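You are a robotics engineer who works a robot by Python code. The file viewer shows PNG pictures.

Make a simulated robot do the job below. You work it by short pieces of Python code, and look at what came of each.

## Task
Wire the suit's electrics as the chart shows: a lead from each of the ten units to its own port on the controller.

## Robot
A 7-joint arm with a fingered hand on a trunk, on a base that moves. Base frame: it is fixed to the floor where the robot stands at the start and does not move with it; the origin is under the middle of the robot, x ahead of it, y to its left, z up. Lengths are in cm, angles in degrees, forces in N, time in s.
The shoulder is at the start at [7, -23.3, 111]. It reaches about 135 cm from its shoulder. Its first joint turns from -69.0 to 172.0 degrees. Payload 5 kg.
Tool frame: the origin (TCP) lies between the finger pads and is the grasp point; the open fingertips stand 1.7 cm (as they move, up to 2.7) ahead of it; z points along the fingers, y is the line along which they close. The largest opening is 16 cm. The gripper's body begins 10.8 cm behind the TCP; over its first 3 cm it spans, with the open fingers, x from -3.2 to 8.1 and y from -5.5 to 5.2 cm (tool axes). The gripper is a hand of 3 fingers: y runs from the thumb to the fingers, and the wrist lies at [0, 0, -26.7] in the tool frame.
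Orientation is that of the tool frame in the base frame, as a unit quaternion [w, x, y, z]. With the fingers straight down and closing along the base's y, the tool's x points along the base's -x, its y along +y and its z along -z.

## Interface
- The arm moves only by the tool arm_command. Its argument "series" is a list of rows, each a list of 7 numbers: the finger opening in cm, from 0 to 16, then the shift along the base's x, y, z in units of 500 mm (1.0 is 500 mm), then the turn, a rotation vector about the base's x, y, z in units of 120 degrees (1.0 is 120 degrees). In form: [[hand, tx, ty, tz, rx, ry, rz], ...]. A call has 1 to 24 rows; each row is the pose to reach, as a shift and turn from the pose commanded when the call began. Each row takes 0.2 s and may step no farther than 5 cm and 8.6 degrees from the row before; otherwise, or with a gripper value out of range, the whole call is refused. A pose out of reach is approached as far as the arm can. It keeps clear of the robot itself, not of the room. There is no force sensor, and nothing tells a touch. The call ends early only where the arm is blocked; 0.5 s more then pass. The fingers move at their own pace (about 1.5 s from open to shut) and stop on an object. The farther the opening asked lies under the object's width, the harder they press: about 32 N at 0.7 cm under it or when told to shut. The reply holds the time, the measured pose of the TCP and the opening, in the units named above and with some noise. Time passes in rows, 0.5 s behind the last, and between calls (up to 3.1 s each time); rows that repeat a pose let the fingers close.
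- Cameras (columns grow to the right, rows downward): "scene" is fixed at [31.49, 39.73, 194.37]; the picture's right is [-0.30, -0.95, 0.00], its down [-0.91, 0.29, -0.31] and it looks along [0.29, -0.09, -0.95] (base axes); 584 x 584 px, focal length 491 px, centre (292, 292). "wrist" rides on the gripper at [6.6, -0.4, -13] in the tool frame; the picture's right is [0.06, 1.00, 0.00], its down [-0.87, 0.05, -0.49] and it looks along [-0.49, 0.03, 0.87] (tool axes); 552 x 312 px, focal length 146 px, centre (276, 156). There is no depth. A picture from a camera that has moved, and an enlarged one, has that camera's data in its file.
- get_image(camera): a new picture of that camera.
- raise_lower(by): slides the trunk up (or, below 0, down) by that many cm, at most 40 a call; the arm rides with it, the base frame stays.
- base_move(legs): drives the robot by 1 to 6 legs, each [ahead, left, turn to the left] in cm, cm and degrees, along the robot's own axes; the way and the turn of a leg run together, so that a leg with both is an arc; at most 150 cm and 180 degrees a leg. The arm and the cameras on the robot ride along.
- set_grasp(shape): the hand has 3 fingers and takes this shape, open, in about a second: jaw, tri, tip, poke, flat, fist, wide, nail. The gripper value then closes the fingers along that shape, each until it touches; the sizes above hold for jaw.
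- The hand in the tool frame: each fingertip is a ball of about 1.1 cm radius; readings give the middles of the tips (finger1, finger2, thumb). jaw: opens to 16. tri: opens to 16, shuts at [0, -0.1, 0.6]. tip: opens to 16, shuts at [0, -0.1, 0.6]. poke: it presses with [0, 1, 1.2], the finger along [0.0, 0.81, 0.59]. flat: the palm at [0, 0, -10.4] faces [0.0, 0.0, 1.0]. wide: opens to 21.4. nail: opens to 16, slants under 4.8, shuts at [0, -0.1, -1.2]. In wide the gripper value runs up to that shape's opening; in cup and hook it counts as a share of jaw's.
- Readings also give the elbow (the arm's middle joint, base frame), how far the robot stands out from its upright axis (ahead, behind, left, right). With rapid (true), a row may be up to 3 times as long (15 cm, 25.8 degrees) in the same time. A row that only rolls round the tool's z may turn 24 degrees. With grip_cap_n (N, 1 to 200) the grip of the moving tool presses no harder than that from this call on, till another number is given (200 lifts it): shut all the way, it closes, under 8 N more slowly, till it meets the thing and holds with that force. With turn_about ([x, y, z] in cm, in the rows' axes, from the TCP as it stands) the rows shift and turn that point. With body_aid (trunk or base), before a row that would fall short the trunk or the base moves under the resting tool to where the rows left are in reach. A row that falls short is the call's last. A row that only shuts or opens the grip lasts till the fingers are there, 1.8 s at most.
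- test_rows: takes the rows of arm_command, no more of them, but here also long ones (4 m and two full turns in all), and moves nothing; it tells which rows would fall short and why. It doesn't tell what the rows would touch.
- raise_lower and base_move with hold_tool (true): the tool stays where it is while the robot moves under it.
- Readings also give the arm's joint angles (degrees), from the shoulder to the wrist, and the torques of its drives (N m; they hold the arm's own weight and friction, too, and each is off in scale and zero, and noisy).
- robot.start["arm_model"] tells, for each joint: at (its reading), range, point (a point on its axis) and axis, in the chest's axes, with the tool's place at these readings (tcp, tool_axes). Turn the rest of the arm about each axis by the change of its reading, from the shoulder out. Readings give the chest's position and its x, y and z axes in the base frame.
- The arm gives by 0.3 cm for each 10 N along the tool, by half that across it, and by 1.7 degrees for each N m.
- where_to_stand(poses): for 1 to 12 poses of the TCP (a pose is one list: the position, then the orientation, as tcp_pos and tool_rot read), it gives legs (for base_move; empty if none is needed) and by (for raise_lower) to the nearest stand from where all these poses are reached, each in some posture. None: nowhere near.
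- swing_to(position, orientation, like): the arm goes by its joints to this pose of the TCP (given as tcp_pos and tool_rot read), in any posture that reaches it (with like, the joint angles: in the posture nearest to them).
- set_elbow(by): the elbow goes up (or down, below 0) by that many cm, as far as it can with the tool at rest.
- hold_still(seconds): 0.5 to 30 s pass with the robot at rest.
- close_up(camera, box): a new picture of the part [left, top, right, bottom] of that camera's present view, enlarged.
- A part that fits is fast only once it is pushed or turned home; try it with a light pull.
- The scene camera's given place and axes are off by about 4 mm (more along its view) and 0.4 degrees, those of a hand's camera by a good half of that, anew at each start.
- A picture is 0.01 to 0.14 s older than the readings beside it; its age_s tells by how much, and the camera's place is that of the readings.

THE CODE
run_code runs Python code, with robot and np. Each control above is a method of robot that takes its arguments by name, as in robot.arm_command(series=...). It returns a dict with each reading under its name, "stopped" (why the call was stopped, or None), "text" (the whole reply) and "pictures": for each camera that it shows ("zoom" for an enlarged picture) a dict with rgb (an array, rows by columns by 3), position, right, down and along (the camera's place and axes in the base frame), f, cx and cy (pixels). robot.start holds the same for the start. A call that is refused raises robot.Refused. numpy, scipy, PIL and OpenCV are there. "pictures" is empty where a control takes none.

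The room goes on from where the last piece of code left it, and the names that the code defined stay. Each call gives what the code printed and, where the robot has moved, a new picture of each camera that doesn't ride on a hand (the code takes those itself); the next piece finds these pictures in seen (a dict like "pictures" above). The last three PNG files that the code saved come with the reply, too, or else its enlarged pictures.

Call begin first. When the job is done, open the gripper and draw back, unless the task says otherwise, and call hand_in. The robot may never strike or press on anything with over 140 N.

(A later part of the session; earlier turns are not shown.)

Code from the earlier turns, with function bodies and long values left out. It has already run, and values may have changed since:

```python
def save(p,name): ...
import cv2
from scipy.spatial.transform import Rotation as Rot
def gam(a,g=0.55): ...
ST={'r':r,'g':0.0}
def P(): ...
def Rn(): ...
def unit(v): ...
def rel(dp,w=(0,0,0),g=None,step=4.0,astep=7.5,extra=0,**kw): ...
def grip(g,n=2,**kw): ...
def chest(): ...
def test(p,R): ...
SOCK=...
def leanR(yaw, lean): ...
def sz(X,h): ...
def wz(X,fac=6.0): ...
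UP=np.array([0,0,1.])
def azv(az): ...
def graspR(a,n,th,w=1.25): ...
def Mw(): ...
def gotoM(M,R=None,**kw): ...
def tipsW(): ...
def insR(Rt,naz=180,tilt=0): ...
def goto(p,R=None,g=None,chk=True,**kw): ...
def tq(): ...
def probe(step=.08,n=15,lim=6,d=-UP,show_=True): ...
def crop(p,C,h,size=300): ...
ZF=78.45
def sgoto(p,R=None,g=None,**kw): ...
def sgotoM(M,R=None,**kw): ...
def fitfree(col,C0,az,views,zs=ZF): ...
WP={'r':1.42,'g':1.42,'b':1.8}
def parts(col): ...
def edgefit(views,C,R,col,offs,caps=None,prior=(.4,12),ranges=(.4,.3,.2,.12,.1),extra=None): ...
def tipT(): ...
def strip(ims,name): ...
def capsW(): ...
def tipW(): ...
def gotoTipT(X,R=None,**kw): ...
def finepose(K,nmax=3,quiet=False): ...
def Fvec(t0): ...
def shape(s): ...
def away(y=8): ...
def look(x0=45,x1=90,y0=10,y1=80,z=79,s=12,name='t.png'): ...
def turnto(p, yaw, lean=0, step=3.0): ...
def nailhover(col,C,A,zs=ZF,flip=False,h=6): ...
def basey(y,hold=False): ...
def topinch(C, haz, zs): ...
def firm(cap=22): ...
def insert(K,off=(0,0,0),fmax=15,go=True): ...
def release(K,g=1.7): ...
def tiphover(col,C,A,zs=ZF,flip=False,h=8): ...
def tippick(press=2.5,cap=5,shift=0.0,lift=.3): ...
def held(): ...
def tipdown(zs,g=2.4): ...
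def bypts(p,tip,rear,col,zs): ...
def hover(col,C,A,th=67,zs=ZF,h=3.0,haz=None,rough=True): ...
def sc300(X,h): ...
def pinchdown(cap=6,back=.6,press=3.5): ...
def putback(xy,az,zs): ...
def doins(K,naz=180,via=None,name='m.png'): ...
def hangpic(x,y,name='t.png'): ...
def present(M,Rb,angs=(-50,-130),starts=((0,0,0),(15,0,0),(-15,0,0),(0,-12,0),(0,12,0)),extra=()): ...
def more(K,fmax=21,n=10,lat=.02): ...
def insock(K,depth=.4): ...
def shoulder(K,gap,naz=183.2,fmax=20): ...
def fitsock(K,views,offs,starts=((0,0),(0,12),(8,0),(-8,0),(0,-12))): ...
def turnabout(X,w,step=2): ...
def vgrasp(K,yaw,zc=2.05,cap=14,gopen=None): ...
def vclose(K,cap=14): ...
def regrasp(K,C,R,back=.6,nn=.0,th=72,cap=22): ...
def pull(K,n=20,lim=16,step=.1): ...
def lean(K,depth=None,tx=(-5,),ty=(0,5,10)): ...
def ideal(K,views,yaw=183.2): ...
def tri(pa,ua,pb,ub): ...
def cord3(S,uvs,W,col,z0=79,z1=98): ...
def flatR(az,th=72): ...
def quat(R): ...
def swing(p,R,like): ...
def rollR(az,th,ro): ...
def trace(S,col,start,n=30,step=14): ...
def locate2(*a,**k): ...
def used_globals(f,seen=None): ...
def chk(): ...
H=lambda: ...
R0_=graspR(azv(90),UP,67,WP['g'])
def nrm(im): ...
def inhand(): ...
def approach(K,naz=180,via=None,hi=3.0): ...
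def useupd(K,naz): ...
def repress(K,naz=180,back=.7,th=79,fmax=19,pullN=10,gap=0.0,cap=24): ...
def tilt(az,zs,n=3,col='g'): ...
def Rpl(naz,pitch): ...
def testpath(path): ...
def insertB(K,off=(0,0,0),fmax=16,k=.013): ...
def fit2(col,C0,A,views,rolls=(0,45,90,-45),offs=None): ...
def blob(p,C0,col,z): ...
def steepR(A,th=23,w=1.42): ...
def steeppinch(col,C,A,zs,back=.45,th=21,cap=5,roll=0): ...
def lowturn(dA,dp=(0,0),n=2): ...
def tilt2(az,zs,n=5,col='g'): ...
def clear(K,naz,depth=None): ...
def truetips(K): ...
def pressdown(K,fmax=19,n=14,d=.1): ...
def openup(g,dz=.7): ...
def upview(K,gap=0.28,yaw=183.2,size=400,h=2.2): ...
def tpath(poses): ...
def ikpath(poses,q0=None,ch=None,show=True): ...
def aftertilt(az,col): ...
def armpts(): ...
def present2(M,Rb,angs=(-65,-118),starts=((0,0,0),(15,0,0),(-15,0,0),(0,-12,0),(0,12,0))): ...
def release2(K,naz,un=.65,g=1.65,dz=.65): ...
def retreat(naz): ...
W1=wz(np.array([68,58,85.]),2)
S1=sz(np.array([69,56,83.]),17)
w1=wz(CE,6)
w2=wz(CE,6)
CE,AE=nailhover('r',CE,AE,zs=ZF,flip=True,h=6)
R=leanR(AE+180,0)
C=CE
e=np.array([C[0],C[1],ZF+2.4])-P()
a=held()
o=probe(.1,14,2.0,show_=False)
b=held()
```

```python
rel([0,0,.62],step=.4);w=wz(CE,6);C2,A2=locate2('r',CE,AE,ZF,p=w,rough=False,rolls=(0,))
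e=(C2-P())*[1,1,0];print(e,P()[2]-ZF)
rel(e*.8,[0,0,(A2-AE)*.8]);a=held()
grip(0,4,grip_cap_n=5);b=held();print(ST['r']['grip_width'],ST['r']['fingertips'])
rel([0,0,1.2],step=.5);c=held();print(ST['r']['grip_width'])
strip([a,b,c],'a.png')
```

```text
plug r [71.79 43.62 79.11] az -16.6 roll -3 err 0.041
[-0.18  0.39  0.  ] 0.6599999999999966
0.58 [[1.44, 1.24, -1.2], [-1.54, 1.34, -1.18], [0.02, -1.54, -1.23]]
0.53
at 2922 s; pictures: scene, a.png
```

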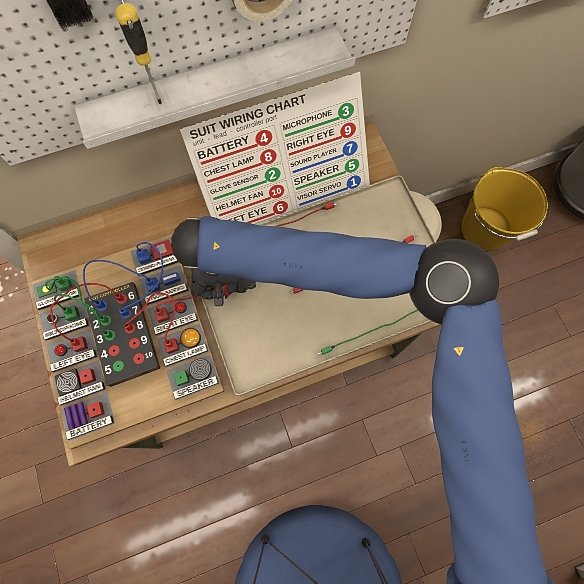

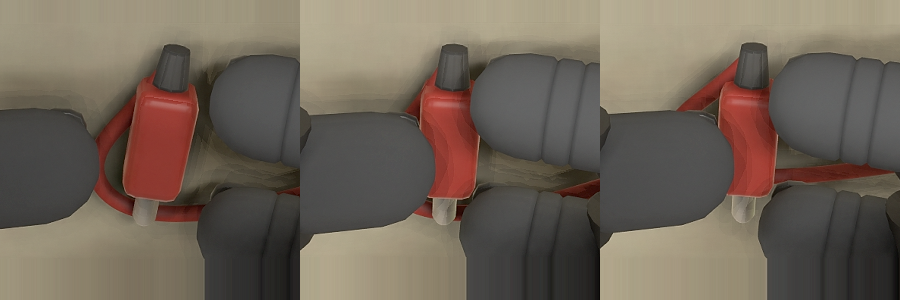

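```python
grip(0,2,grip_cap_n=8);rel([0,0,1.5],step=.8)
rel([-3.0,-1.0,0],[0,0,110],step=1,astep=6);a=held()
rel([0,0,ZF+1.2-P()[2]],step=.6);b=held();print(P(),ST['r']['joint angles'],ST['r']['grip_width'])
strip([a,b,gam(crop(wz(P(),2.5),P()+[0,0,.5],8,300)['rgb'],.75)],'a.png')
```

```text
[68.83 42.56 79.56] [113.3, 13.5, -126.9, 89.5, -58.8, 22.9, -19.5] 0.57
at 2929 s; pictures: scene, a.png
```

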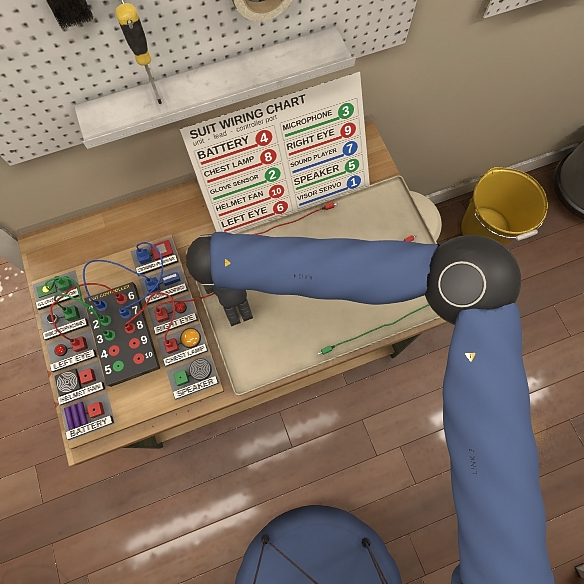

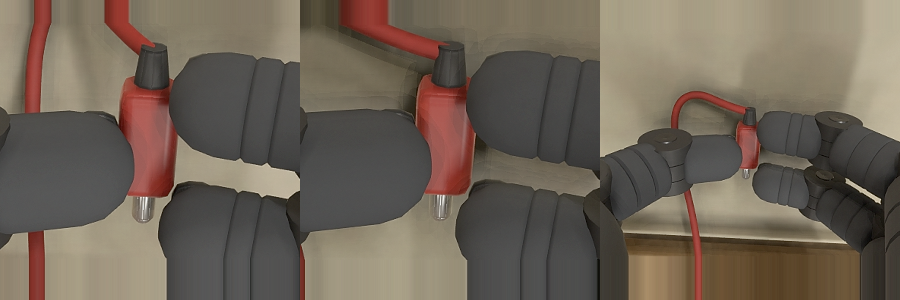

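```python
o=probe(.1,10,2.5,show_=False);print(o[-3:],P()[2]-ZF)
grip(1.2,2);a=held();grip(2.2,3);b=held();rel([0,0,5],step=1.2)
w=wz(P()-[0,0,5],4);CE,AE=locate2('r',[68.8,42.6,79.1],94,ZF,p=w)
strip([a,b,gam(crop(w,CE,6,300)['rgb'],.75)],'a.png')
```

```text
[(78.61, 0.4), (78.58, 1.0), (78.57, 6.4)] 0.7000000000000028
plug r [68.97 43.36 79.11] az 105.0 roll 3 err 0.036
at 2936 s; pictures: scene, a.png
```

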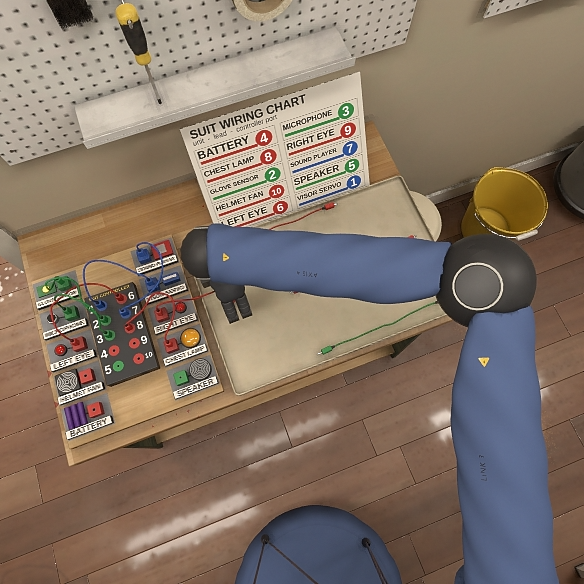

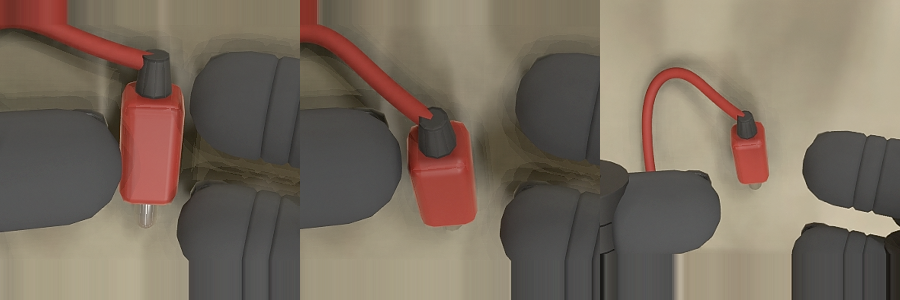

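```python
rel([0,0,4]);w=wz(CE,5)
turnto([58,28,98],180);s=sz(CE,7);w2=wz(CE,6)
C,R=fitfree('r',CE,105,[w,s,w2])
strip([ST['loc']],'a.png');strip([crop(s,CE,7,450)['rgb'],gam(crop(w2,CE,7,450)['rgb'],.75)],'b.png')
```

```text
code42:7: RuntimeWarning: Mean of empty slice.
  if np.mean(((ct-ct.mean(0))*nr).sum(1))<0:nr=-nr
numpy/_core/_methods.py:136: RuntimeWarning: invalid value encountered in divide
  ret = um.true_divide(
numpy/_core/fromnumeric.py:3860: RuntimeWarning: Mean of empty slice.
  return _methods._mean(a, axis=axis, dtype=dtype,
numpy/_core/_methods.py:144: RuntimeWarning: invalid value encountered in scalar divide
  ret = ret.dtype.type(ret / rcount)
free fit [69.05 43.31 79.39] az,pitch,roll [103.13  29.37  -0.65] cost 11.9
at 2940 s; pictures: scene, a.png, b.png
```

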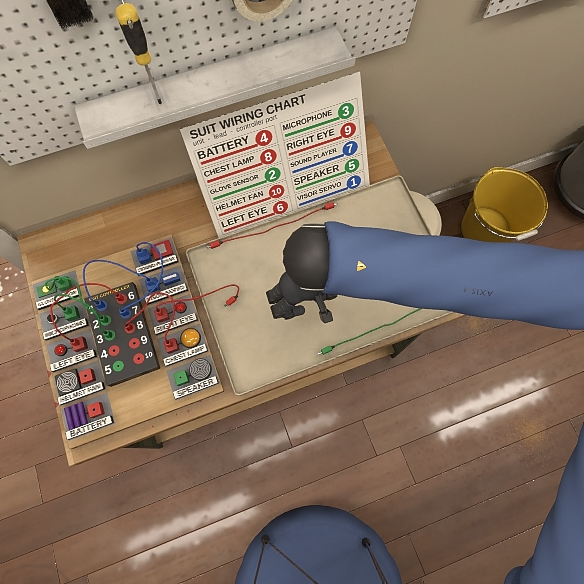

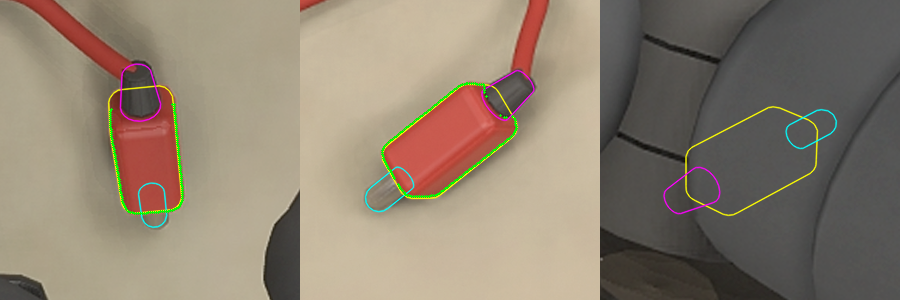

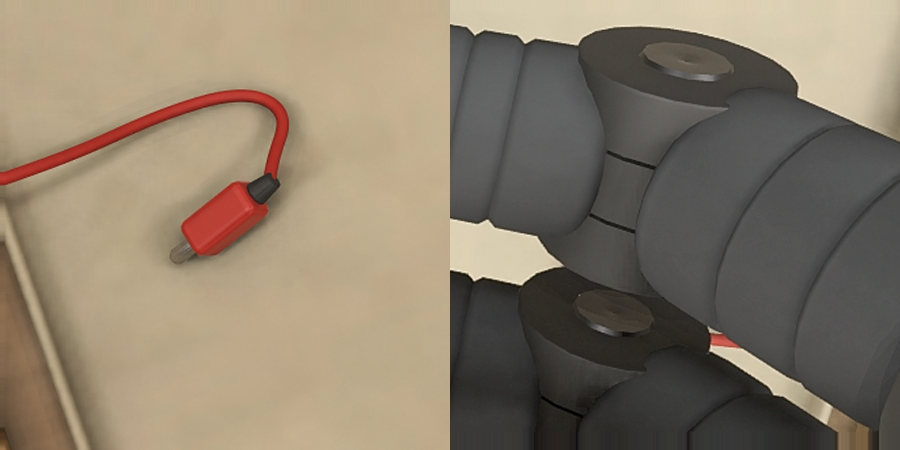

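```python
def lowest(C,R,col):
    return min((C[2]+(np.array(V)@R.T)[:,2]).min()-r for V,r in parts(col))
def locatep(col,C,R,views,zs,offs=None,quiet=False):
    qs=[crop(p,C,3,300) for p in views];ex=lambda Cc,Rr:np.array([(lowest(Cc,Rr,col)-zs)/.03])
    Cc,Rr,x,pics,sd=edgefit(qs,C,R,col,offs or [.005]*len(qs),[capsW()]*len(qs),(.5,20),ranges=(.3,.2,.12,.1),extra=ex)
    ST['loc']=np.hstack(pics)
    if not quiet:print('plug',Cc,'az,pitch,roll',Rot.from_matrix(Rr).as_euler('ZYX',degrees=True).round(1),'sd',sd[:6].round(2))
    return Cc,Rr
C,R=locatep('r',C,R,[w,s],ZF,offs=[.02,.05]);a=ST['loc'];SV=s
def pose_for(C,R,col,back=.7,up=.4,th=67):
    a=R[:,0];n=unit(UP-a*a[2]);return C-back*a+up*n,graspR(a,n,th,WP[col])
M,Rh=pose_for(C,R,'r');print(M)
shape('tip');grip(5,1)
sgotoM(M+[0,-4,14],leanR(140,0));sgotoM(M+[0,-1,9],Rh);gotoM(M+[0,0,4],Rh,step=2)
print(ST['r']['joint angles'],armpts()[3:,2])
w=wz(C,5);C,R=locatep('r',C,R,[w,SV],ZF,offs=[.005,.08])
strip([a,ST['loc']],'a.png');strip([gam(crop(wz(C,2.5),C,7,400)['rgb'],.75)],'b.png')
```

```text
plug [69.03 43.23 79.62] az,pitch,roll [103.7  27.1   1.5] sd [0.02 0.02 0.04 0.86 0.67 0.24]
[69.14 42.8  80.29]
[100.1, 36.3, -106.8, 91.3, -45.7, 33.5, 118.8] [121.18 113.67 105.88 101.66]
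plug [69.11 43.27 79.62] az,pitch,roll [104.   26.7   1.7] sd [0.01 0.01 0.04 0.98 0.72 0.3 ]
at 2948 s; pictures: scene, a.png, b.png
```

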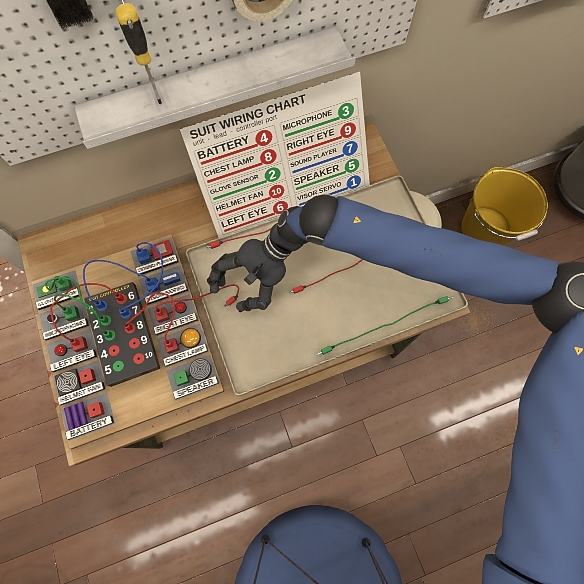

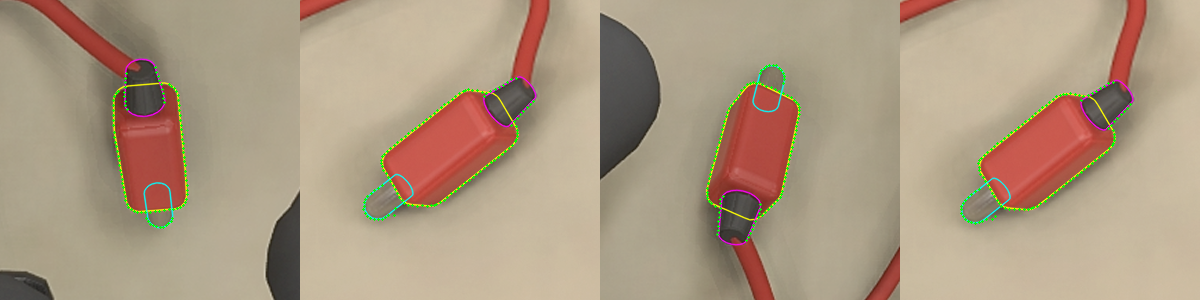

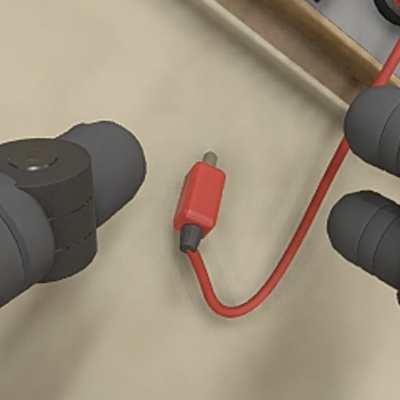

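```python
def pinchp(col,C,R,zs,back=.7,up=.35,cap=6):
    ims=[]
    for h,g in ((1.6,2.6),(.7,2.0),(0,1.5)):
        M,Rh=pose_for(C,R,col,back,up)
        if h>1: gotoM(M+[0,0,h],Rh,g=g,step=1)
        else:
            t0=tq();rel((M+[0,0,h]-Mw())*[.85,.85,1],g=g,step=.4,extra=1);print('F',Fvec(t0).round(1))
        if h>0:
            C2,R2=locatep(col,C,R,[wz(M,6)],zs);ims.append(ST['loc'])
            if np.linalg.norm(C2-C)>.4: print('moved');return None,ims
            C,R=C2,R2
    ims.append(H());ST['Ct']=Rn().T@(C-P());ST['Rt']=Rn().T@R;ST['col']=col
    grip(0,4,grip_cap_n=cap);ims.append(H());print(ST['r']['fingertips'],tipsW()[:,2]-zs);return (C,R),ims
ok,ims=pinchp('r',C,R,ZF)
strip(ims,'a.png')
```

```text
plug [69.07 43.21 79.62] az,pitch,roll [103.8  26.9   1.7] sd [0.01 0.01 0.04 1.4  0.89 0.39]
F [-0.6  0.1 -0.4]
plug [69.1  43.21 79.61] az,pitch,roll [103.8  26.7   0.6] sd [0.01 0.02 0.04 1.7  0.91 0.41]
F [0.4 0.2 0.2]
[[1.58, 0.77, 0.51], [-1.46, 1.54, 0.74], [-0.03, -1.2, 0.53]] [3.51 1.85 1.98]
at 2953 s; pictures: scene, a.png
```

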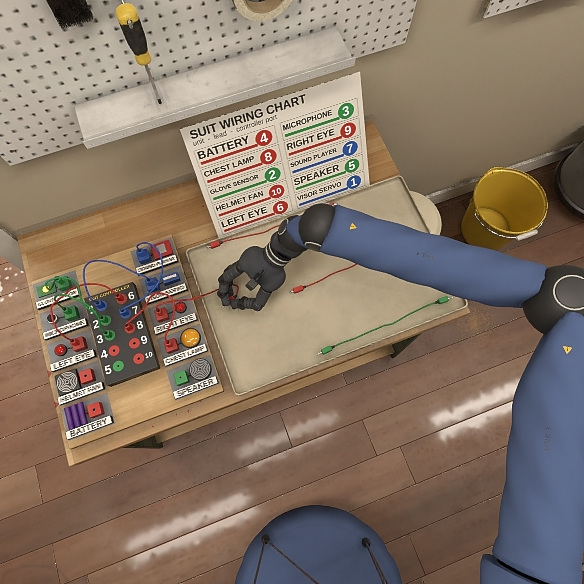

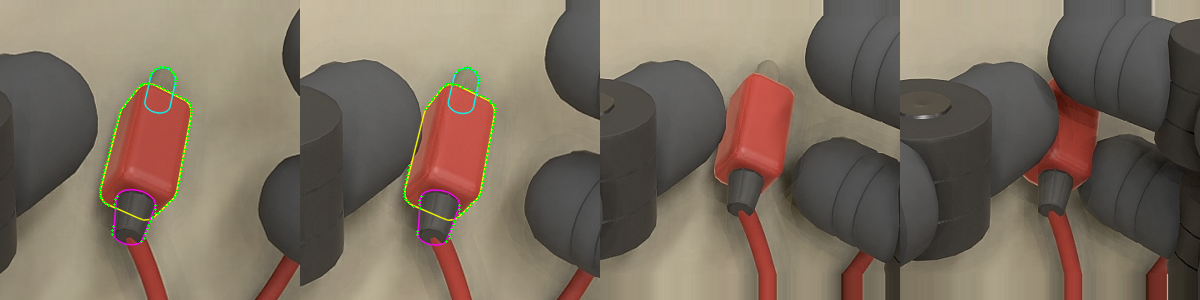

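```python
firm();rel([-1,0,6],step=2);b=H()
pics=present2(np.array([66,45,95.]),R0_)
strip([b]+pics,'a.png')
for nz in (180,195,210):print(nz,{k:v for k,v in clear('9',nz).items() if v[0]<3})
```

```text
held [[1.55, 0.02, 0.14], [-1.46, 1.37, 0.7], [0.01, -1.18, 0.43]]
 arm z [110.3 101.8 100.1  99.2]
 arm z [103.7  88.6  89.8  90.7]
tip [0.14 0.34 3.47] moved [ 0.15  0.01 -0.06] axis [0.38 0.09 0.92] turn [3. 1. 2.] offs [-0.01  0.03 -0.02  0.    0.    0.  ] sd [0.04 0.03 0.04 2.16 0.39 0.63] 
 in plug frame (a,b,n): G [-0.28  1.28  2.24] F [-0.79 -1.36  0.25] T [-0.72  1.59  0.34]
180 {'8': (np.float64(2.38), 4)}
195 {'8': (np.float64(2.28), 8)}
210 {'8': (np.float64(1.86), 8)}
at 2966 s; pictures: scene, a.png
```

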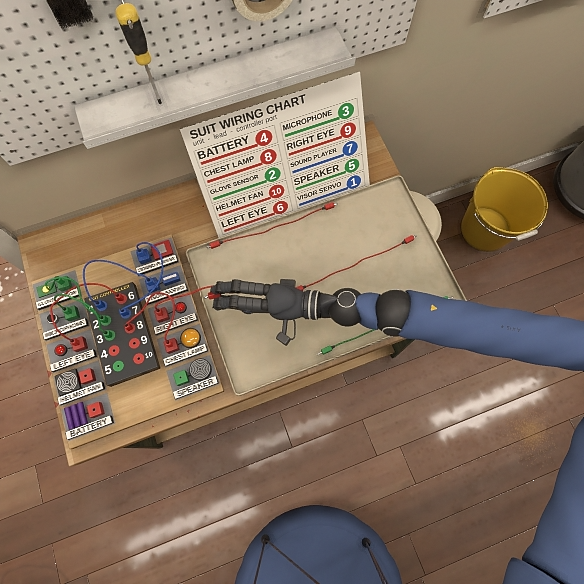

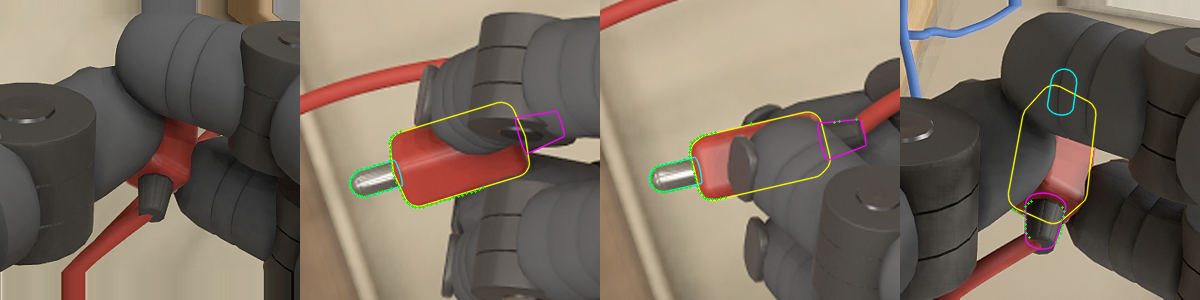

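```python
Ri=insR(ST['Rt'],185);X=np.array([65,48,94.])
print(test(X-Ri@tipT(),Ri)[:30])
gotoTipT(X,Ri,step=2,astep=6);basey(56,hold=True);print(ST['r']['joint angles'],ST['r']['stopped'])
gotoTipT(np.array([63,56,96.]),Ri,step=2);a=gam(crop(wz(tipW()+[3,2,-4],1.6),tipW()+[3,2,-4],12,400)['rgb'],.75)
gotoTipT(np.array([62.5,66,94.]),Ri,step=2);b=gam(crop(wz(tipW()+[3,-4,-3],1.6),tipW()+[3,-4,-3],12,400)['rgb'],.75)
strip([a,b,cv2.resize(H(),(400,400))],'a.png');save(sz(np.array([69,58,86.]),16),'b.png')
```

```text
every row is in reach
fingerti
[127.4, 32.0, -118.4, 114.4, -59.1, 4.7, 47.7] None
at 2975 s; pictures: scene, a.png, b.png
```

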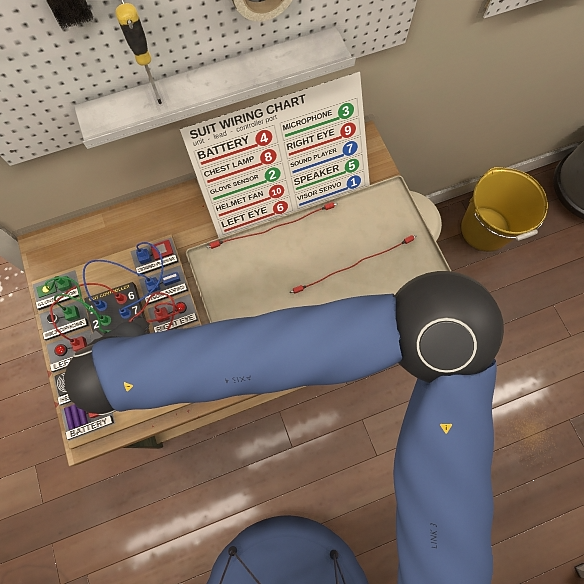

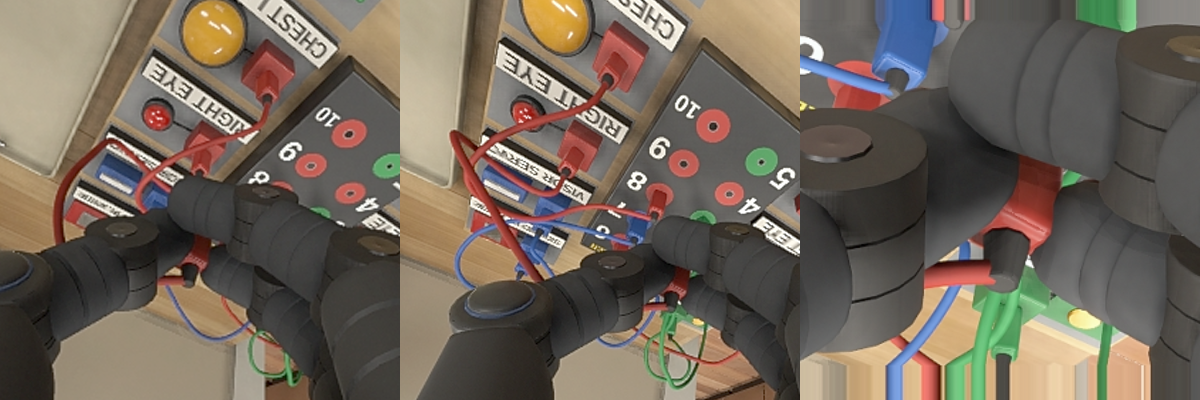

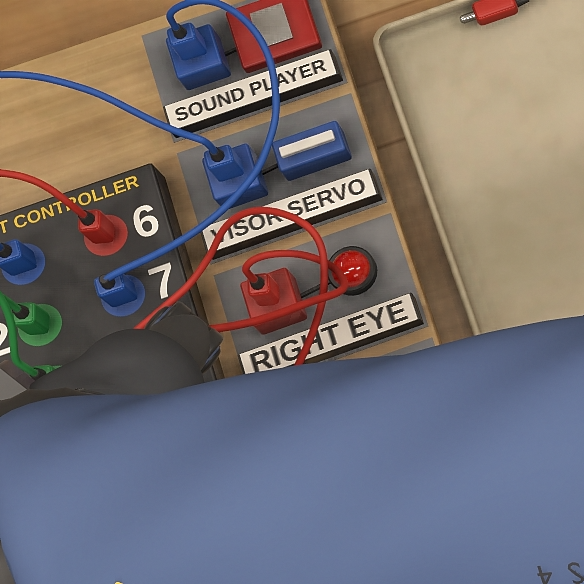

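```python
ims=approach('9',185)
X=SOCK['9']+[2,-4,3]
strip(ims+[gam(crop(wz(X,1.8),X,10,300)['rgb'],.75)],'a.png')
```

```text
in-hand change [-1.8  0.9  2.9] tip [ 0.01  0.1  -0.01]
at 2978 s; pictures: scene, a.png
```

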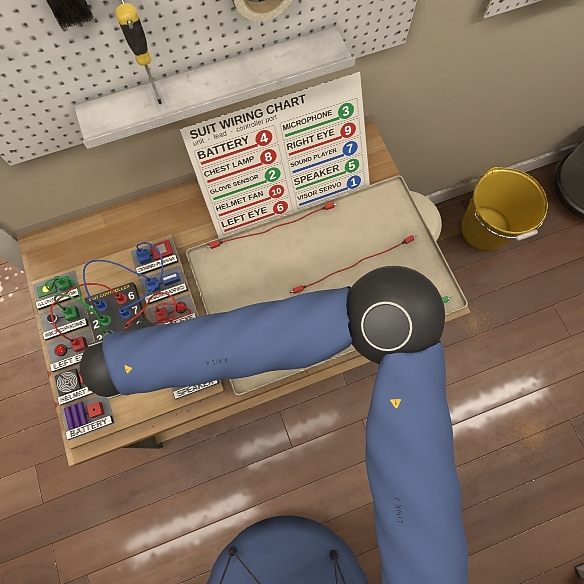

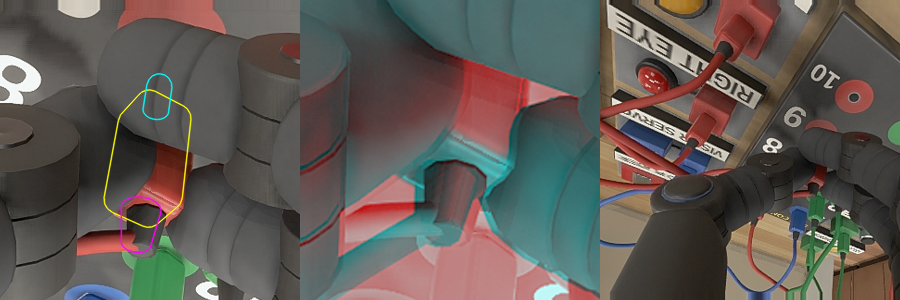

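```python
s=insert('9')
strip([ST['ins'],upview('9',gap=0,yaw=185,size=300)],'a.png')
```

```text
fine ['10', '5', 'bat'] [ 0.06 -0.03  0.07] cost 1.4
 err [-0.12  0.04 -0.87]
 fine ['10', 'bat'] [-0.04  0.06  0.09] cost 2.1
 err [ 0.05  0.05 -0.03]
-0.16:1 0.00:-0 0.07:-1 0.16:0 0.33:1 (s0.03) 0.27:4 0.31:3 (s0.04) 0.43:4 0.52:6 (s0.06) 0.67:8 0.71:9 (s0.11) 0.74:9 0.75:9 (s0.12) 0.97:11 (s0.15) 0.99:14 (s0.16) 1.04:12 (s0.15) 1.15:11 (s0.17) 1.16:13 (s0.16) 1.18:15 (s0.17) 1.37:18 (s0.17) | home F [-0.5 -2.5 17.9] [[1.55, 0.02, 0.14], [-1.53, 1.49, 0.74], [-0.02, -1.06, 0.23]]
at 2990 s; pictures: scene, a.png
```

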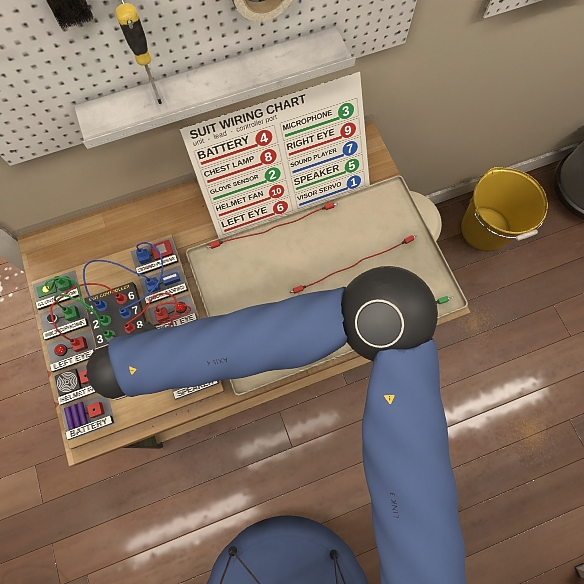

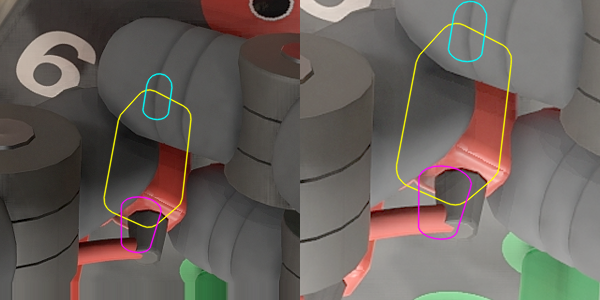

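```python
rel([0,-.2,0]);f=Fvec(ST['t0']);print(f.round(1));a=upview('9',gap=0,yaw=185,size=300)
rel([0,.1,0]);ims=release2('9',185,un=.75)
strip([a]+ims,'a.png')
```

```text
[-0.8 -1.  17. ]
unloaded [-0.6 -0.4  5.1] open [-0.1  0.2  0.6]
seat 9 gap -0.28 +- 0.04 xy [-0.    0.01] tilt [-0.1 -0.4]
at 2993 s; pictures: scene, a.png
```

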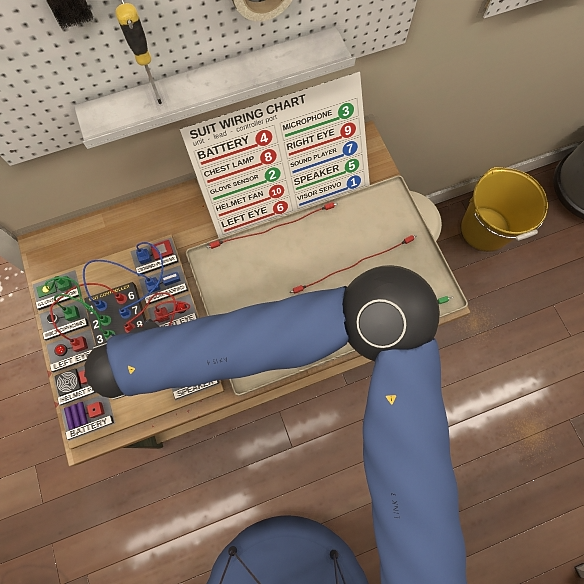

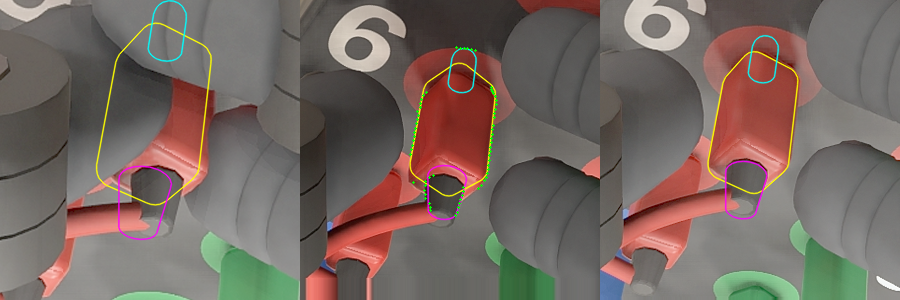

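```python
retreat(185)
sgoto([55,67,92],leanR(180,35),g=9);Pa,Ra=finepose('9');
w=wz(SOCK['9']+[2,0,1.5],4)
ims=ideal('9',[w],yaw=185)+ideal('8',[w],yaw=195)
sgoto([54,56,104],leanR(180,20),g=3);sgoto([58,30,104],leanR(180,20));away(y=-2)
strip(ims,'a.png');save(sz(np.array([65,66,83.]),20),'b.png');save(sz(np.array([66,20,79.]),32),'c.png')
```

```text
fine ['10', '4', '5', 'fan', 'spk'] [-0.    0.05  0.05] cost 0.9
at 3004 s; pictures: scene, a.png, b.png, c.png
```

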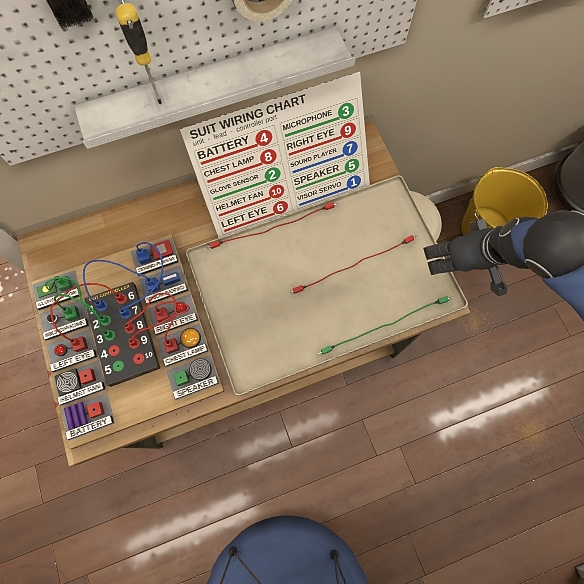

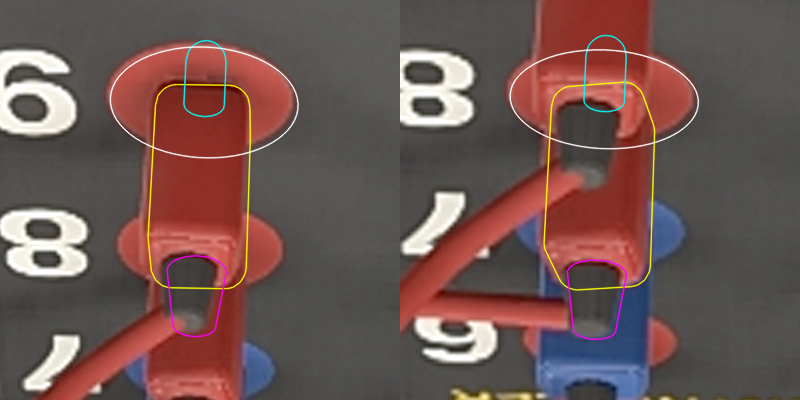

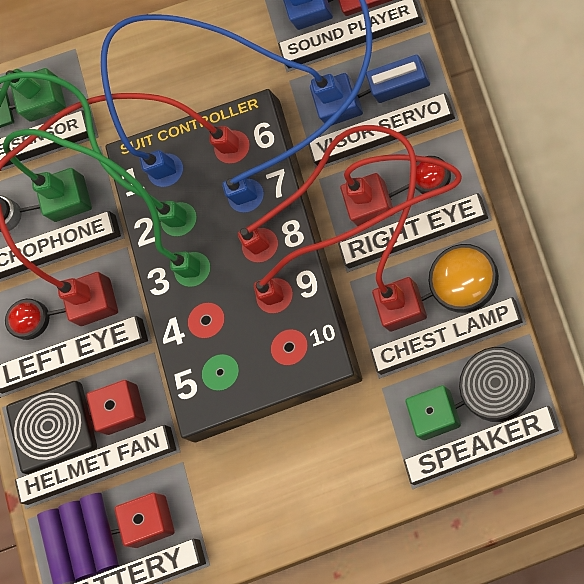

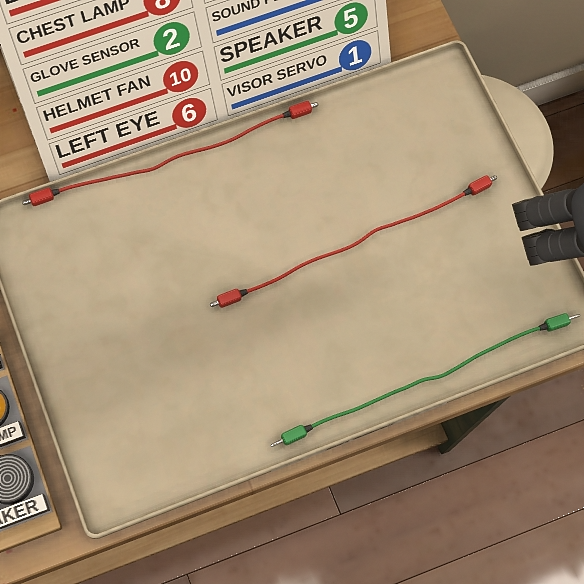

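```python
C,A=locate2('r',[67,26.5,79.1],95);CX,AXz=C,A;a=ST['loc']
C2,A2=locate2('r',[71,-4,79.1],280);b=ST['loc']
print('centre distance',np.linalg.norm(C-C2))
c,Cc=chest()
for by in (25,32,40):
    print('base',by);ch=(np.array([c[0],by,c[2]]),Cc)
    ikpath([(np.array([CX[0],CX[1],79.6]),graspR(azv(AXz),UP,67,1.42))],q0=[73,45,-86,97,-31,32,119],ch=ch)
look(44,80,38,76,z=79.7,s=22,name='b.png');strip([a,b],'a.png')
```

```text
plug r [67.06 26.87 79.08] az 94.6 roll 0 err 0.030
plug r [71.22 -4.07 79.1 ] az -79.0 roll -1 err 0.036
centre distance 31.224195519132586
base 25
[ 74.  44. -85.  93. -32.  32. 121.] e 0.000 elbow [ 33. -34. 101.] wrist [67.  2. 91.]
base 32
[ 74.  48. -86.  93. -33.  37. 119.] e 0.000 elbow [ 30. -31. 103.] wrist [67.  2. 91.]
base 40
[ 76.  53. -87.  91. -35.  43. 115.] e 0.000 elbow [ 27. -26. 104.] wrist [67.  2. 91.]
at 3004 s; pictures: b.png, a.png
```

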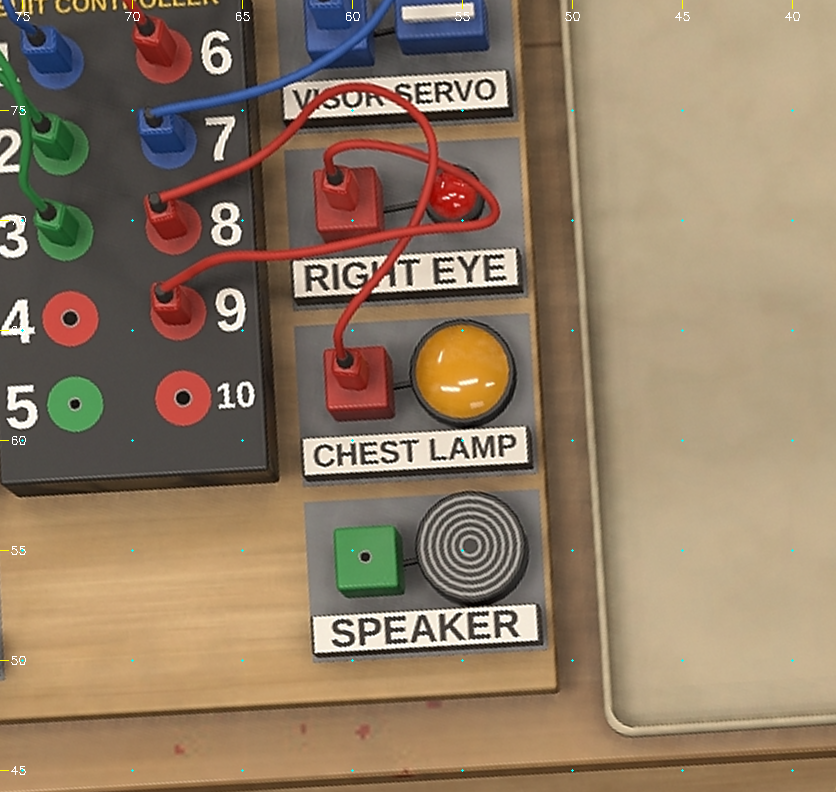

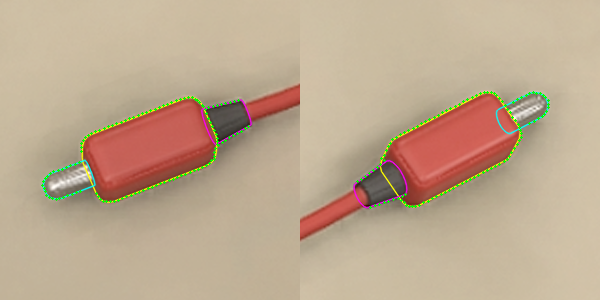

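```python
sgoto([60,20,102],leanR(180,20));basey(38)
topinch(CX,AXz,ZF);print(ST['r']['joint angles'],armpts()[3:].round(0).tolist())
C,A=hover('r',CX,AXz,zs=ZF,rough=False);print(armpts()[3:].round(0).tolist())
pinchdown(back=.7);a=H();firm();b=H();rel([0,0,7]);
strip([ST['pre'],a,b,H()],'a.png')
```

```text
[88.2, 54.3, -92.5, 96.2, -31.3, 43.3, 126.4] [[27.0, -29.0, 111.0], [61.0, -4.0, 108.0], [67.0, 1.0, 102.0], [67.0, 6.0, 100.0]]
plug r [67.1  26.69 79.11] az 94.3 roll 2 err 0.040
[[28.0, -28.0, 108.0], [62.0, -4.0, 101.0], [67.0, 2.0, 95.0], [67.0, 7.0, 93.0]]
corr [-0.1  -0.14] floor [(79.67, 1.6), (79.65, 4.4)] M [67.24 26.18 79.55] now [67.35 25.98 79.49] tips z [79.48 79.7 ] [[1.51, 0.88, 0.59], [-1.55, 1.61, 0.68], [0.03, -1.31, 0.4]]
held [[1.51, 0.41, 0.4], [-1.51, 1.49, 0.65], [-0.06, -1.15, 0.43]]
at 3027 s; pictures: scene, a.png
```

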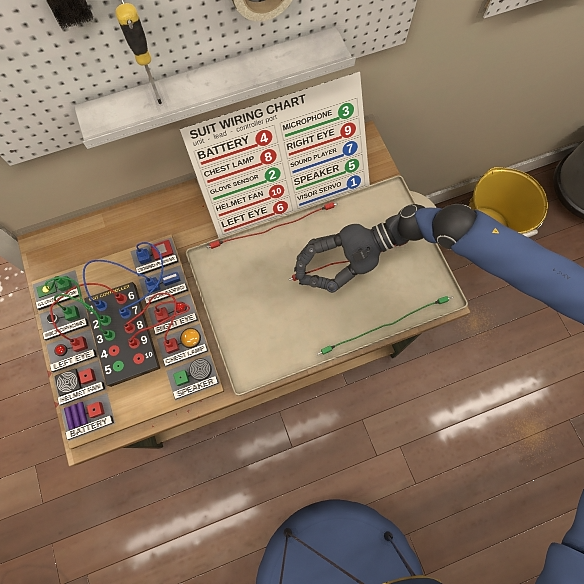

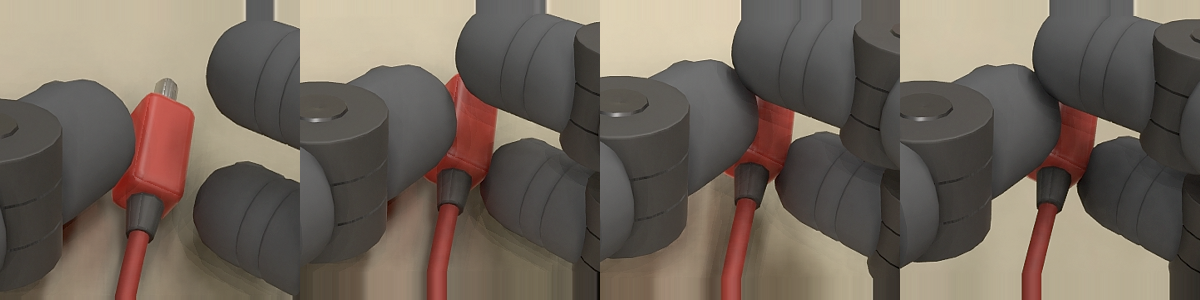

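```python
rel([-6,8,6],step=2)
pics=present2(np.array([55,41,95.]),R0_)
strip(pics,'a.png')
for nz in (140,150,160,170,180):print(nz,{k:v for k,v in clear('4',nz).items() if v[0]<3})
```

```text
arm z [105.4 101.2  99.8  98.9]
 arm z [97.8 88.4 89.9 90.9]
tip [0.02 0.6  3.72] moved [-0.01  0.25  0.25] axis [0.37 0.17 0.91] turn [ 3. -1. -2.] offs [-0.01  0.05 -0.02 -0.03  0.    0.  ] sd [0.04 0.02 0.04 1.96 0.34 0.58] 
 in plug frame (a,b,n): G [-0.38  1.34  2.39] F [-0.99 -1.46  0.44] T [-1.12  1.61  0.51]
140 {'3': (np.float64(1.53), 7), '9': (np.float64(2.24), 9)}
150 {'3': (np.float64(1.78), 7), '9': (np.float64(1.83), 9)}
160 {'3': (np.float64(2.06), 7), '9': (np.float64(1.47), 9)}
170 {'3': (np.float64(2.35), 4), '9': (np.float64(1.14), 9)}
180 {'3': (np.float64(2.59), 4), '9': (np.float64(0.72), 9)}
at 3036 s; pictures: scene, a.png
```

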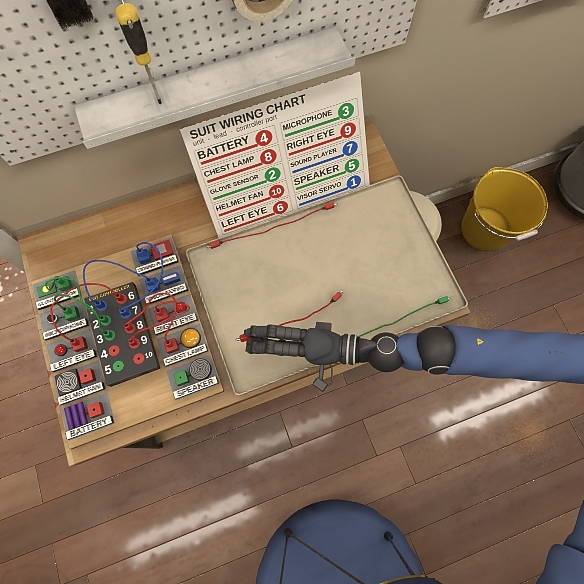

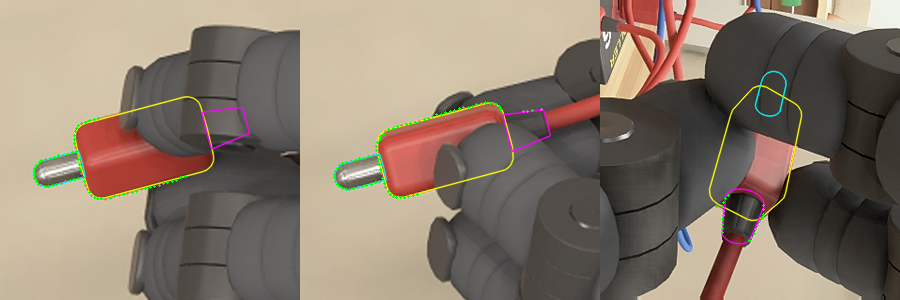

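```python
Ri=insR(ST['Rt'],152);X=np.array([52,44,89.])
print(test(X-Ri@tipT(),Ri)[:30])
gotoTipT(X,Ri,step=2,astep=6);print(ST['r']['joint angles']);basey(56,hold=True);print(ST['r']['joint angles'],ST['r']['stopped'])
gotoTipT(np.array([51,54,85.]),Ri,step=1.5);gotoTipT(np.array([53,63,84.5]),Ri,step=1.5)
d,ims=inhand()
W=robot.get_image(camera='wrist')['pictures']['wrist']
strip([gam(cv2.resize(W['rgb'],None,fx=2,fy=2,interpolation=cv2.INTER_CUBIC),.75)],'b.png');strip(ims,'a.png')
```

```text
every row is in reach
fingerti
[130.8, 5.2, -114.9, 118.8, -69.7, 9.2, 106.8]
[133.9, 23.7, -121.8, 130.7, -69.2, 3.2, 98.2] None
in-hand change [ 1.7 -1.1  0.3] tip [0.04 0.05 0.07]
at 3049 s; pictures: scene, b.png, a.png
```

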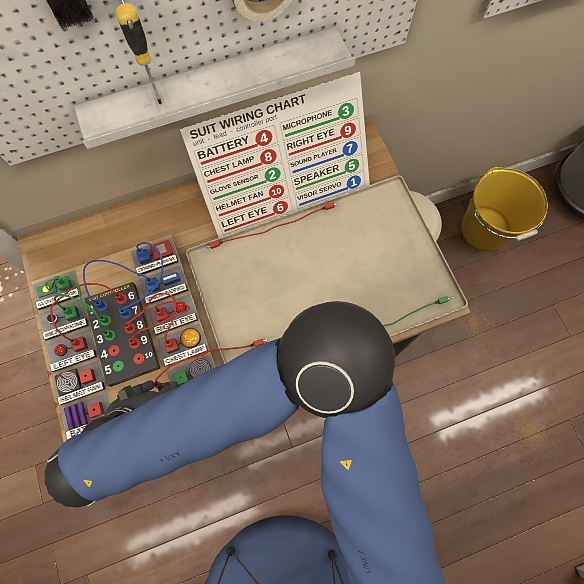

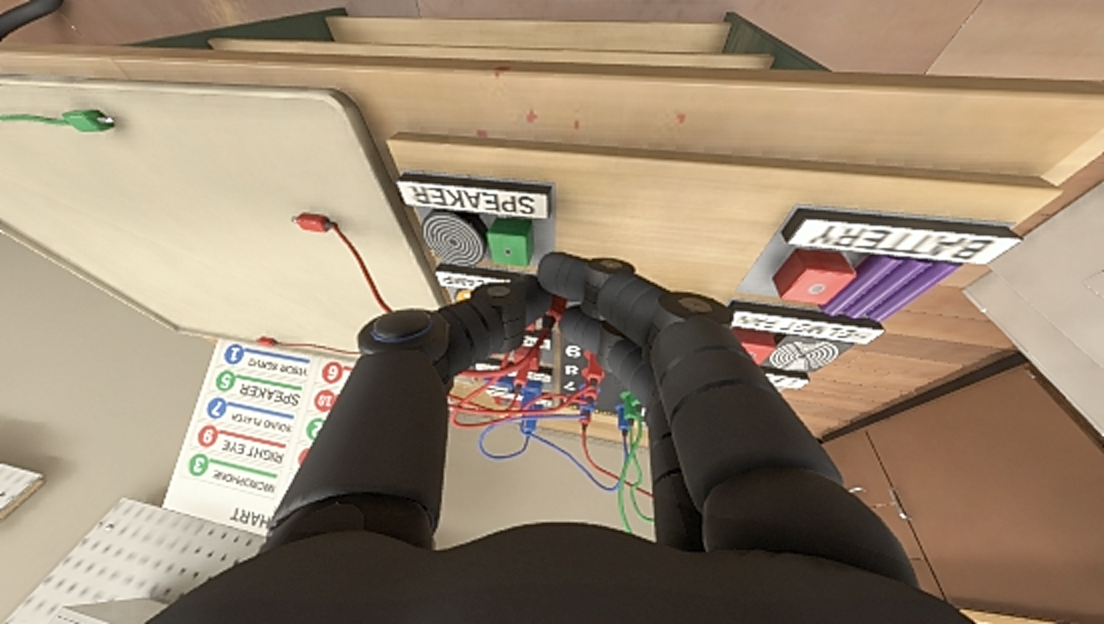

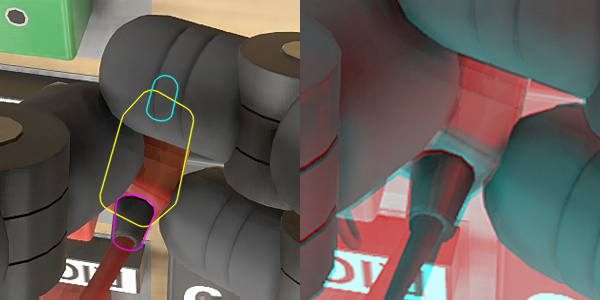

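```python
gotoTipT(np.array([58.5,69.5,84.]),Ri,step=1.0);gotoTipT(SOCK['4']+[0,0,1.1],Ri,step=.8)
d,ims=inhand();print(ST['r']['joint angles'])
W=robot.get_image(camera='wrist')['pictures']['wrist']
strip([gam(cv2.resize(W['rgb'],None,fx=2,fy=2,interpolation=cv2.INTER_CUBIC),.75)],'b.png');strip(ims,'a.png')
```

```text
in-hand change [ 1.3 -1.2 -0.7] tip [ 0.05 -0.02  0.09]
[122.6, -4.6, -119.6, 96.3, -68.0, 8.7, 96.2]
at 3055 s; pictures: scene, b.png, a.png
```

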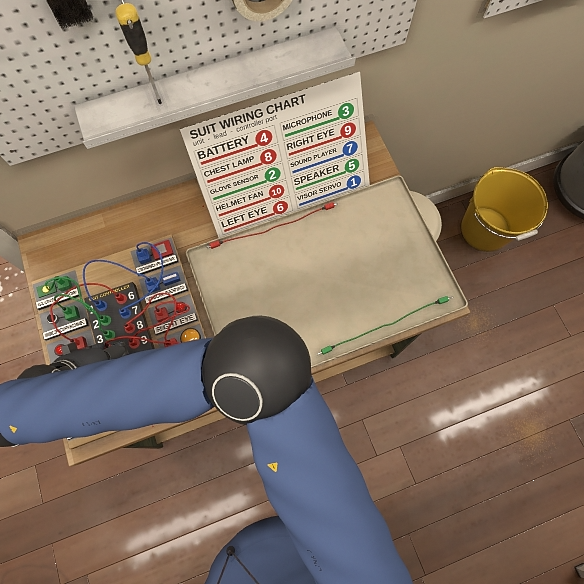

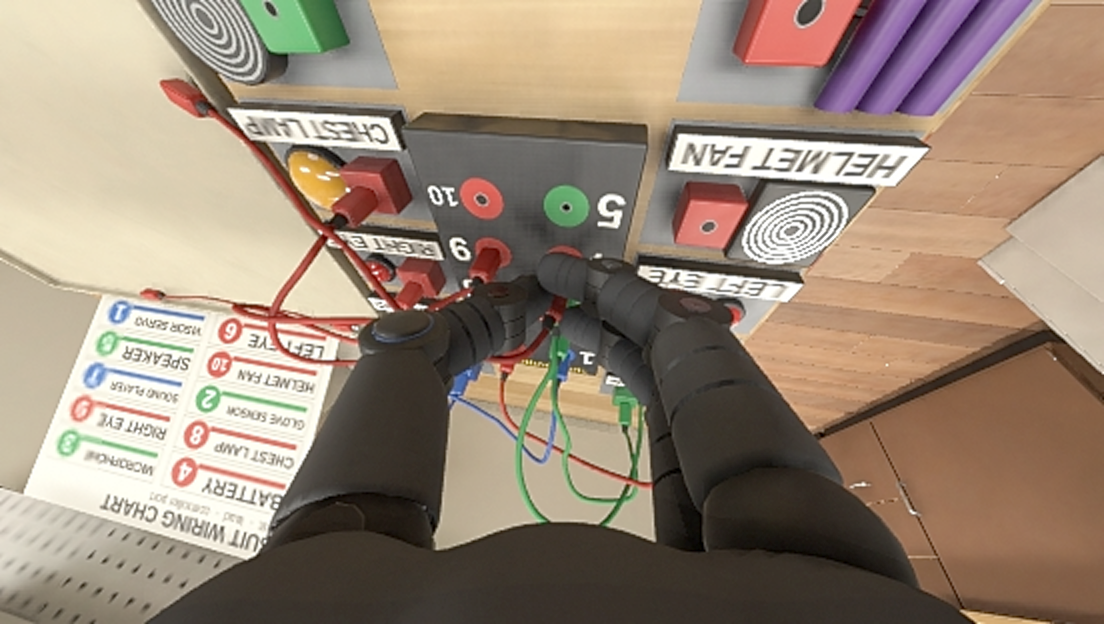

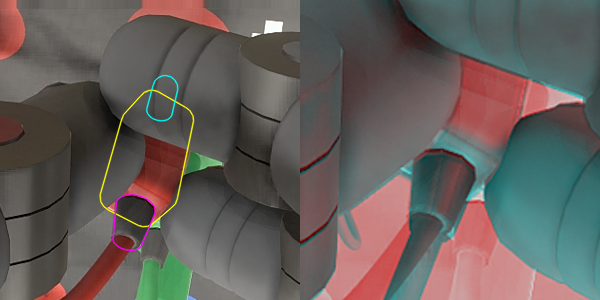

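```python
s=insert('4')
strip([ST['ins'],upview('4',gap=0,yaw=152,size=300)],'a.png')
```

```text
fine ['5', '10', 'fan'] [ 0.06 -0.07  0.04] cost 1.5
 err [ 0.01  0.05 -0.83]
 fine ['5', '10', 'fan'] [0.08 0.02 0.02] cost 1.2
 err [-0.12  0.01  0.08]
-0.02:-0 0.03:1 0.08:-0 0.08:1 0.17:2 0.26:4 0.43:3 (s0.08) 0.44:4 0.46:6 (s0.10) 0.55:10 (s0.11) 0.58:11 (s0.11) 0.71:11 (s0.12) 0.86:12 (s0.14) 0.88:10 (s0.13) 0.98:10 (s0.13) 1.26:10 (s0.14) 1.25:10 (s0.14) 1.28:11 (s0.11) 1.30:15 (s0.17) | home F [-1.  -0.4 15.3] [[1.52, 0.0, 0.38], [-1.53, 1.54, 0.61], [0.03, -1.03, 0.42]]
at 3069 s; pictures: scene, a.png
```

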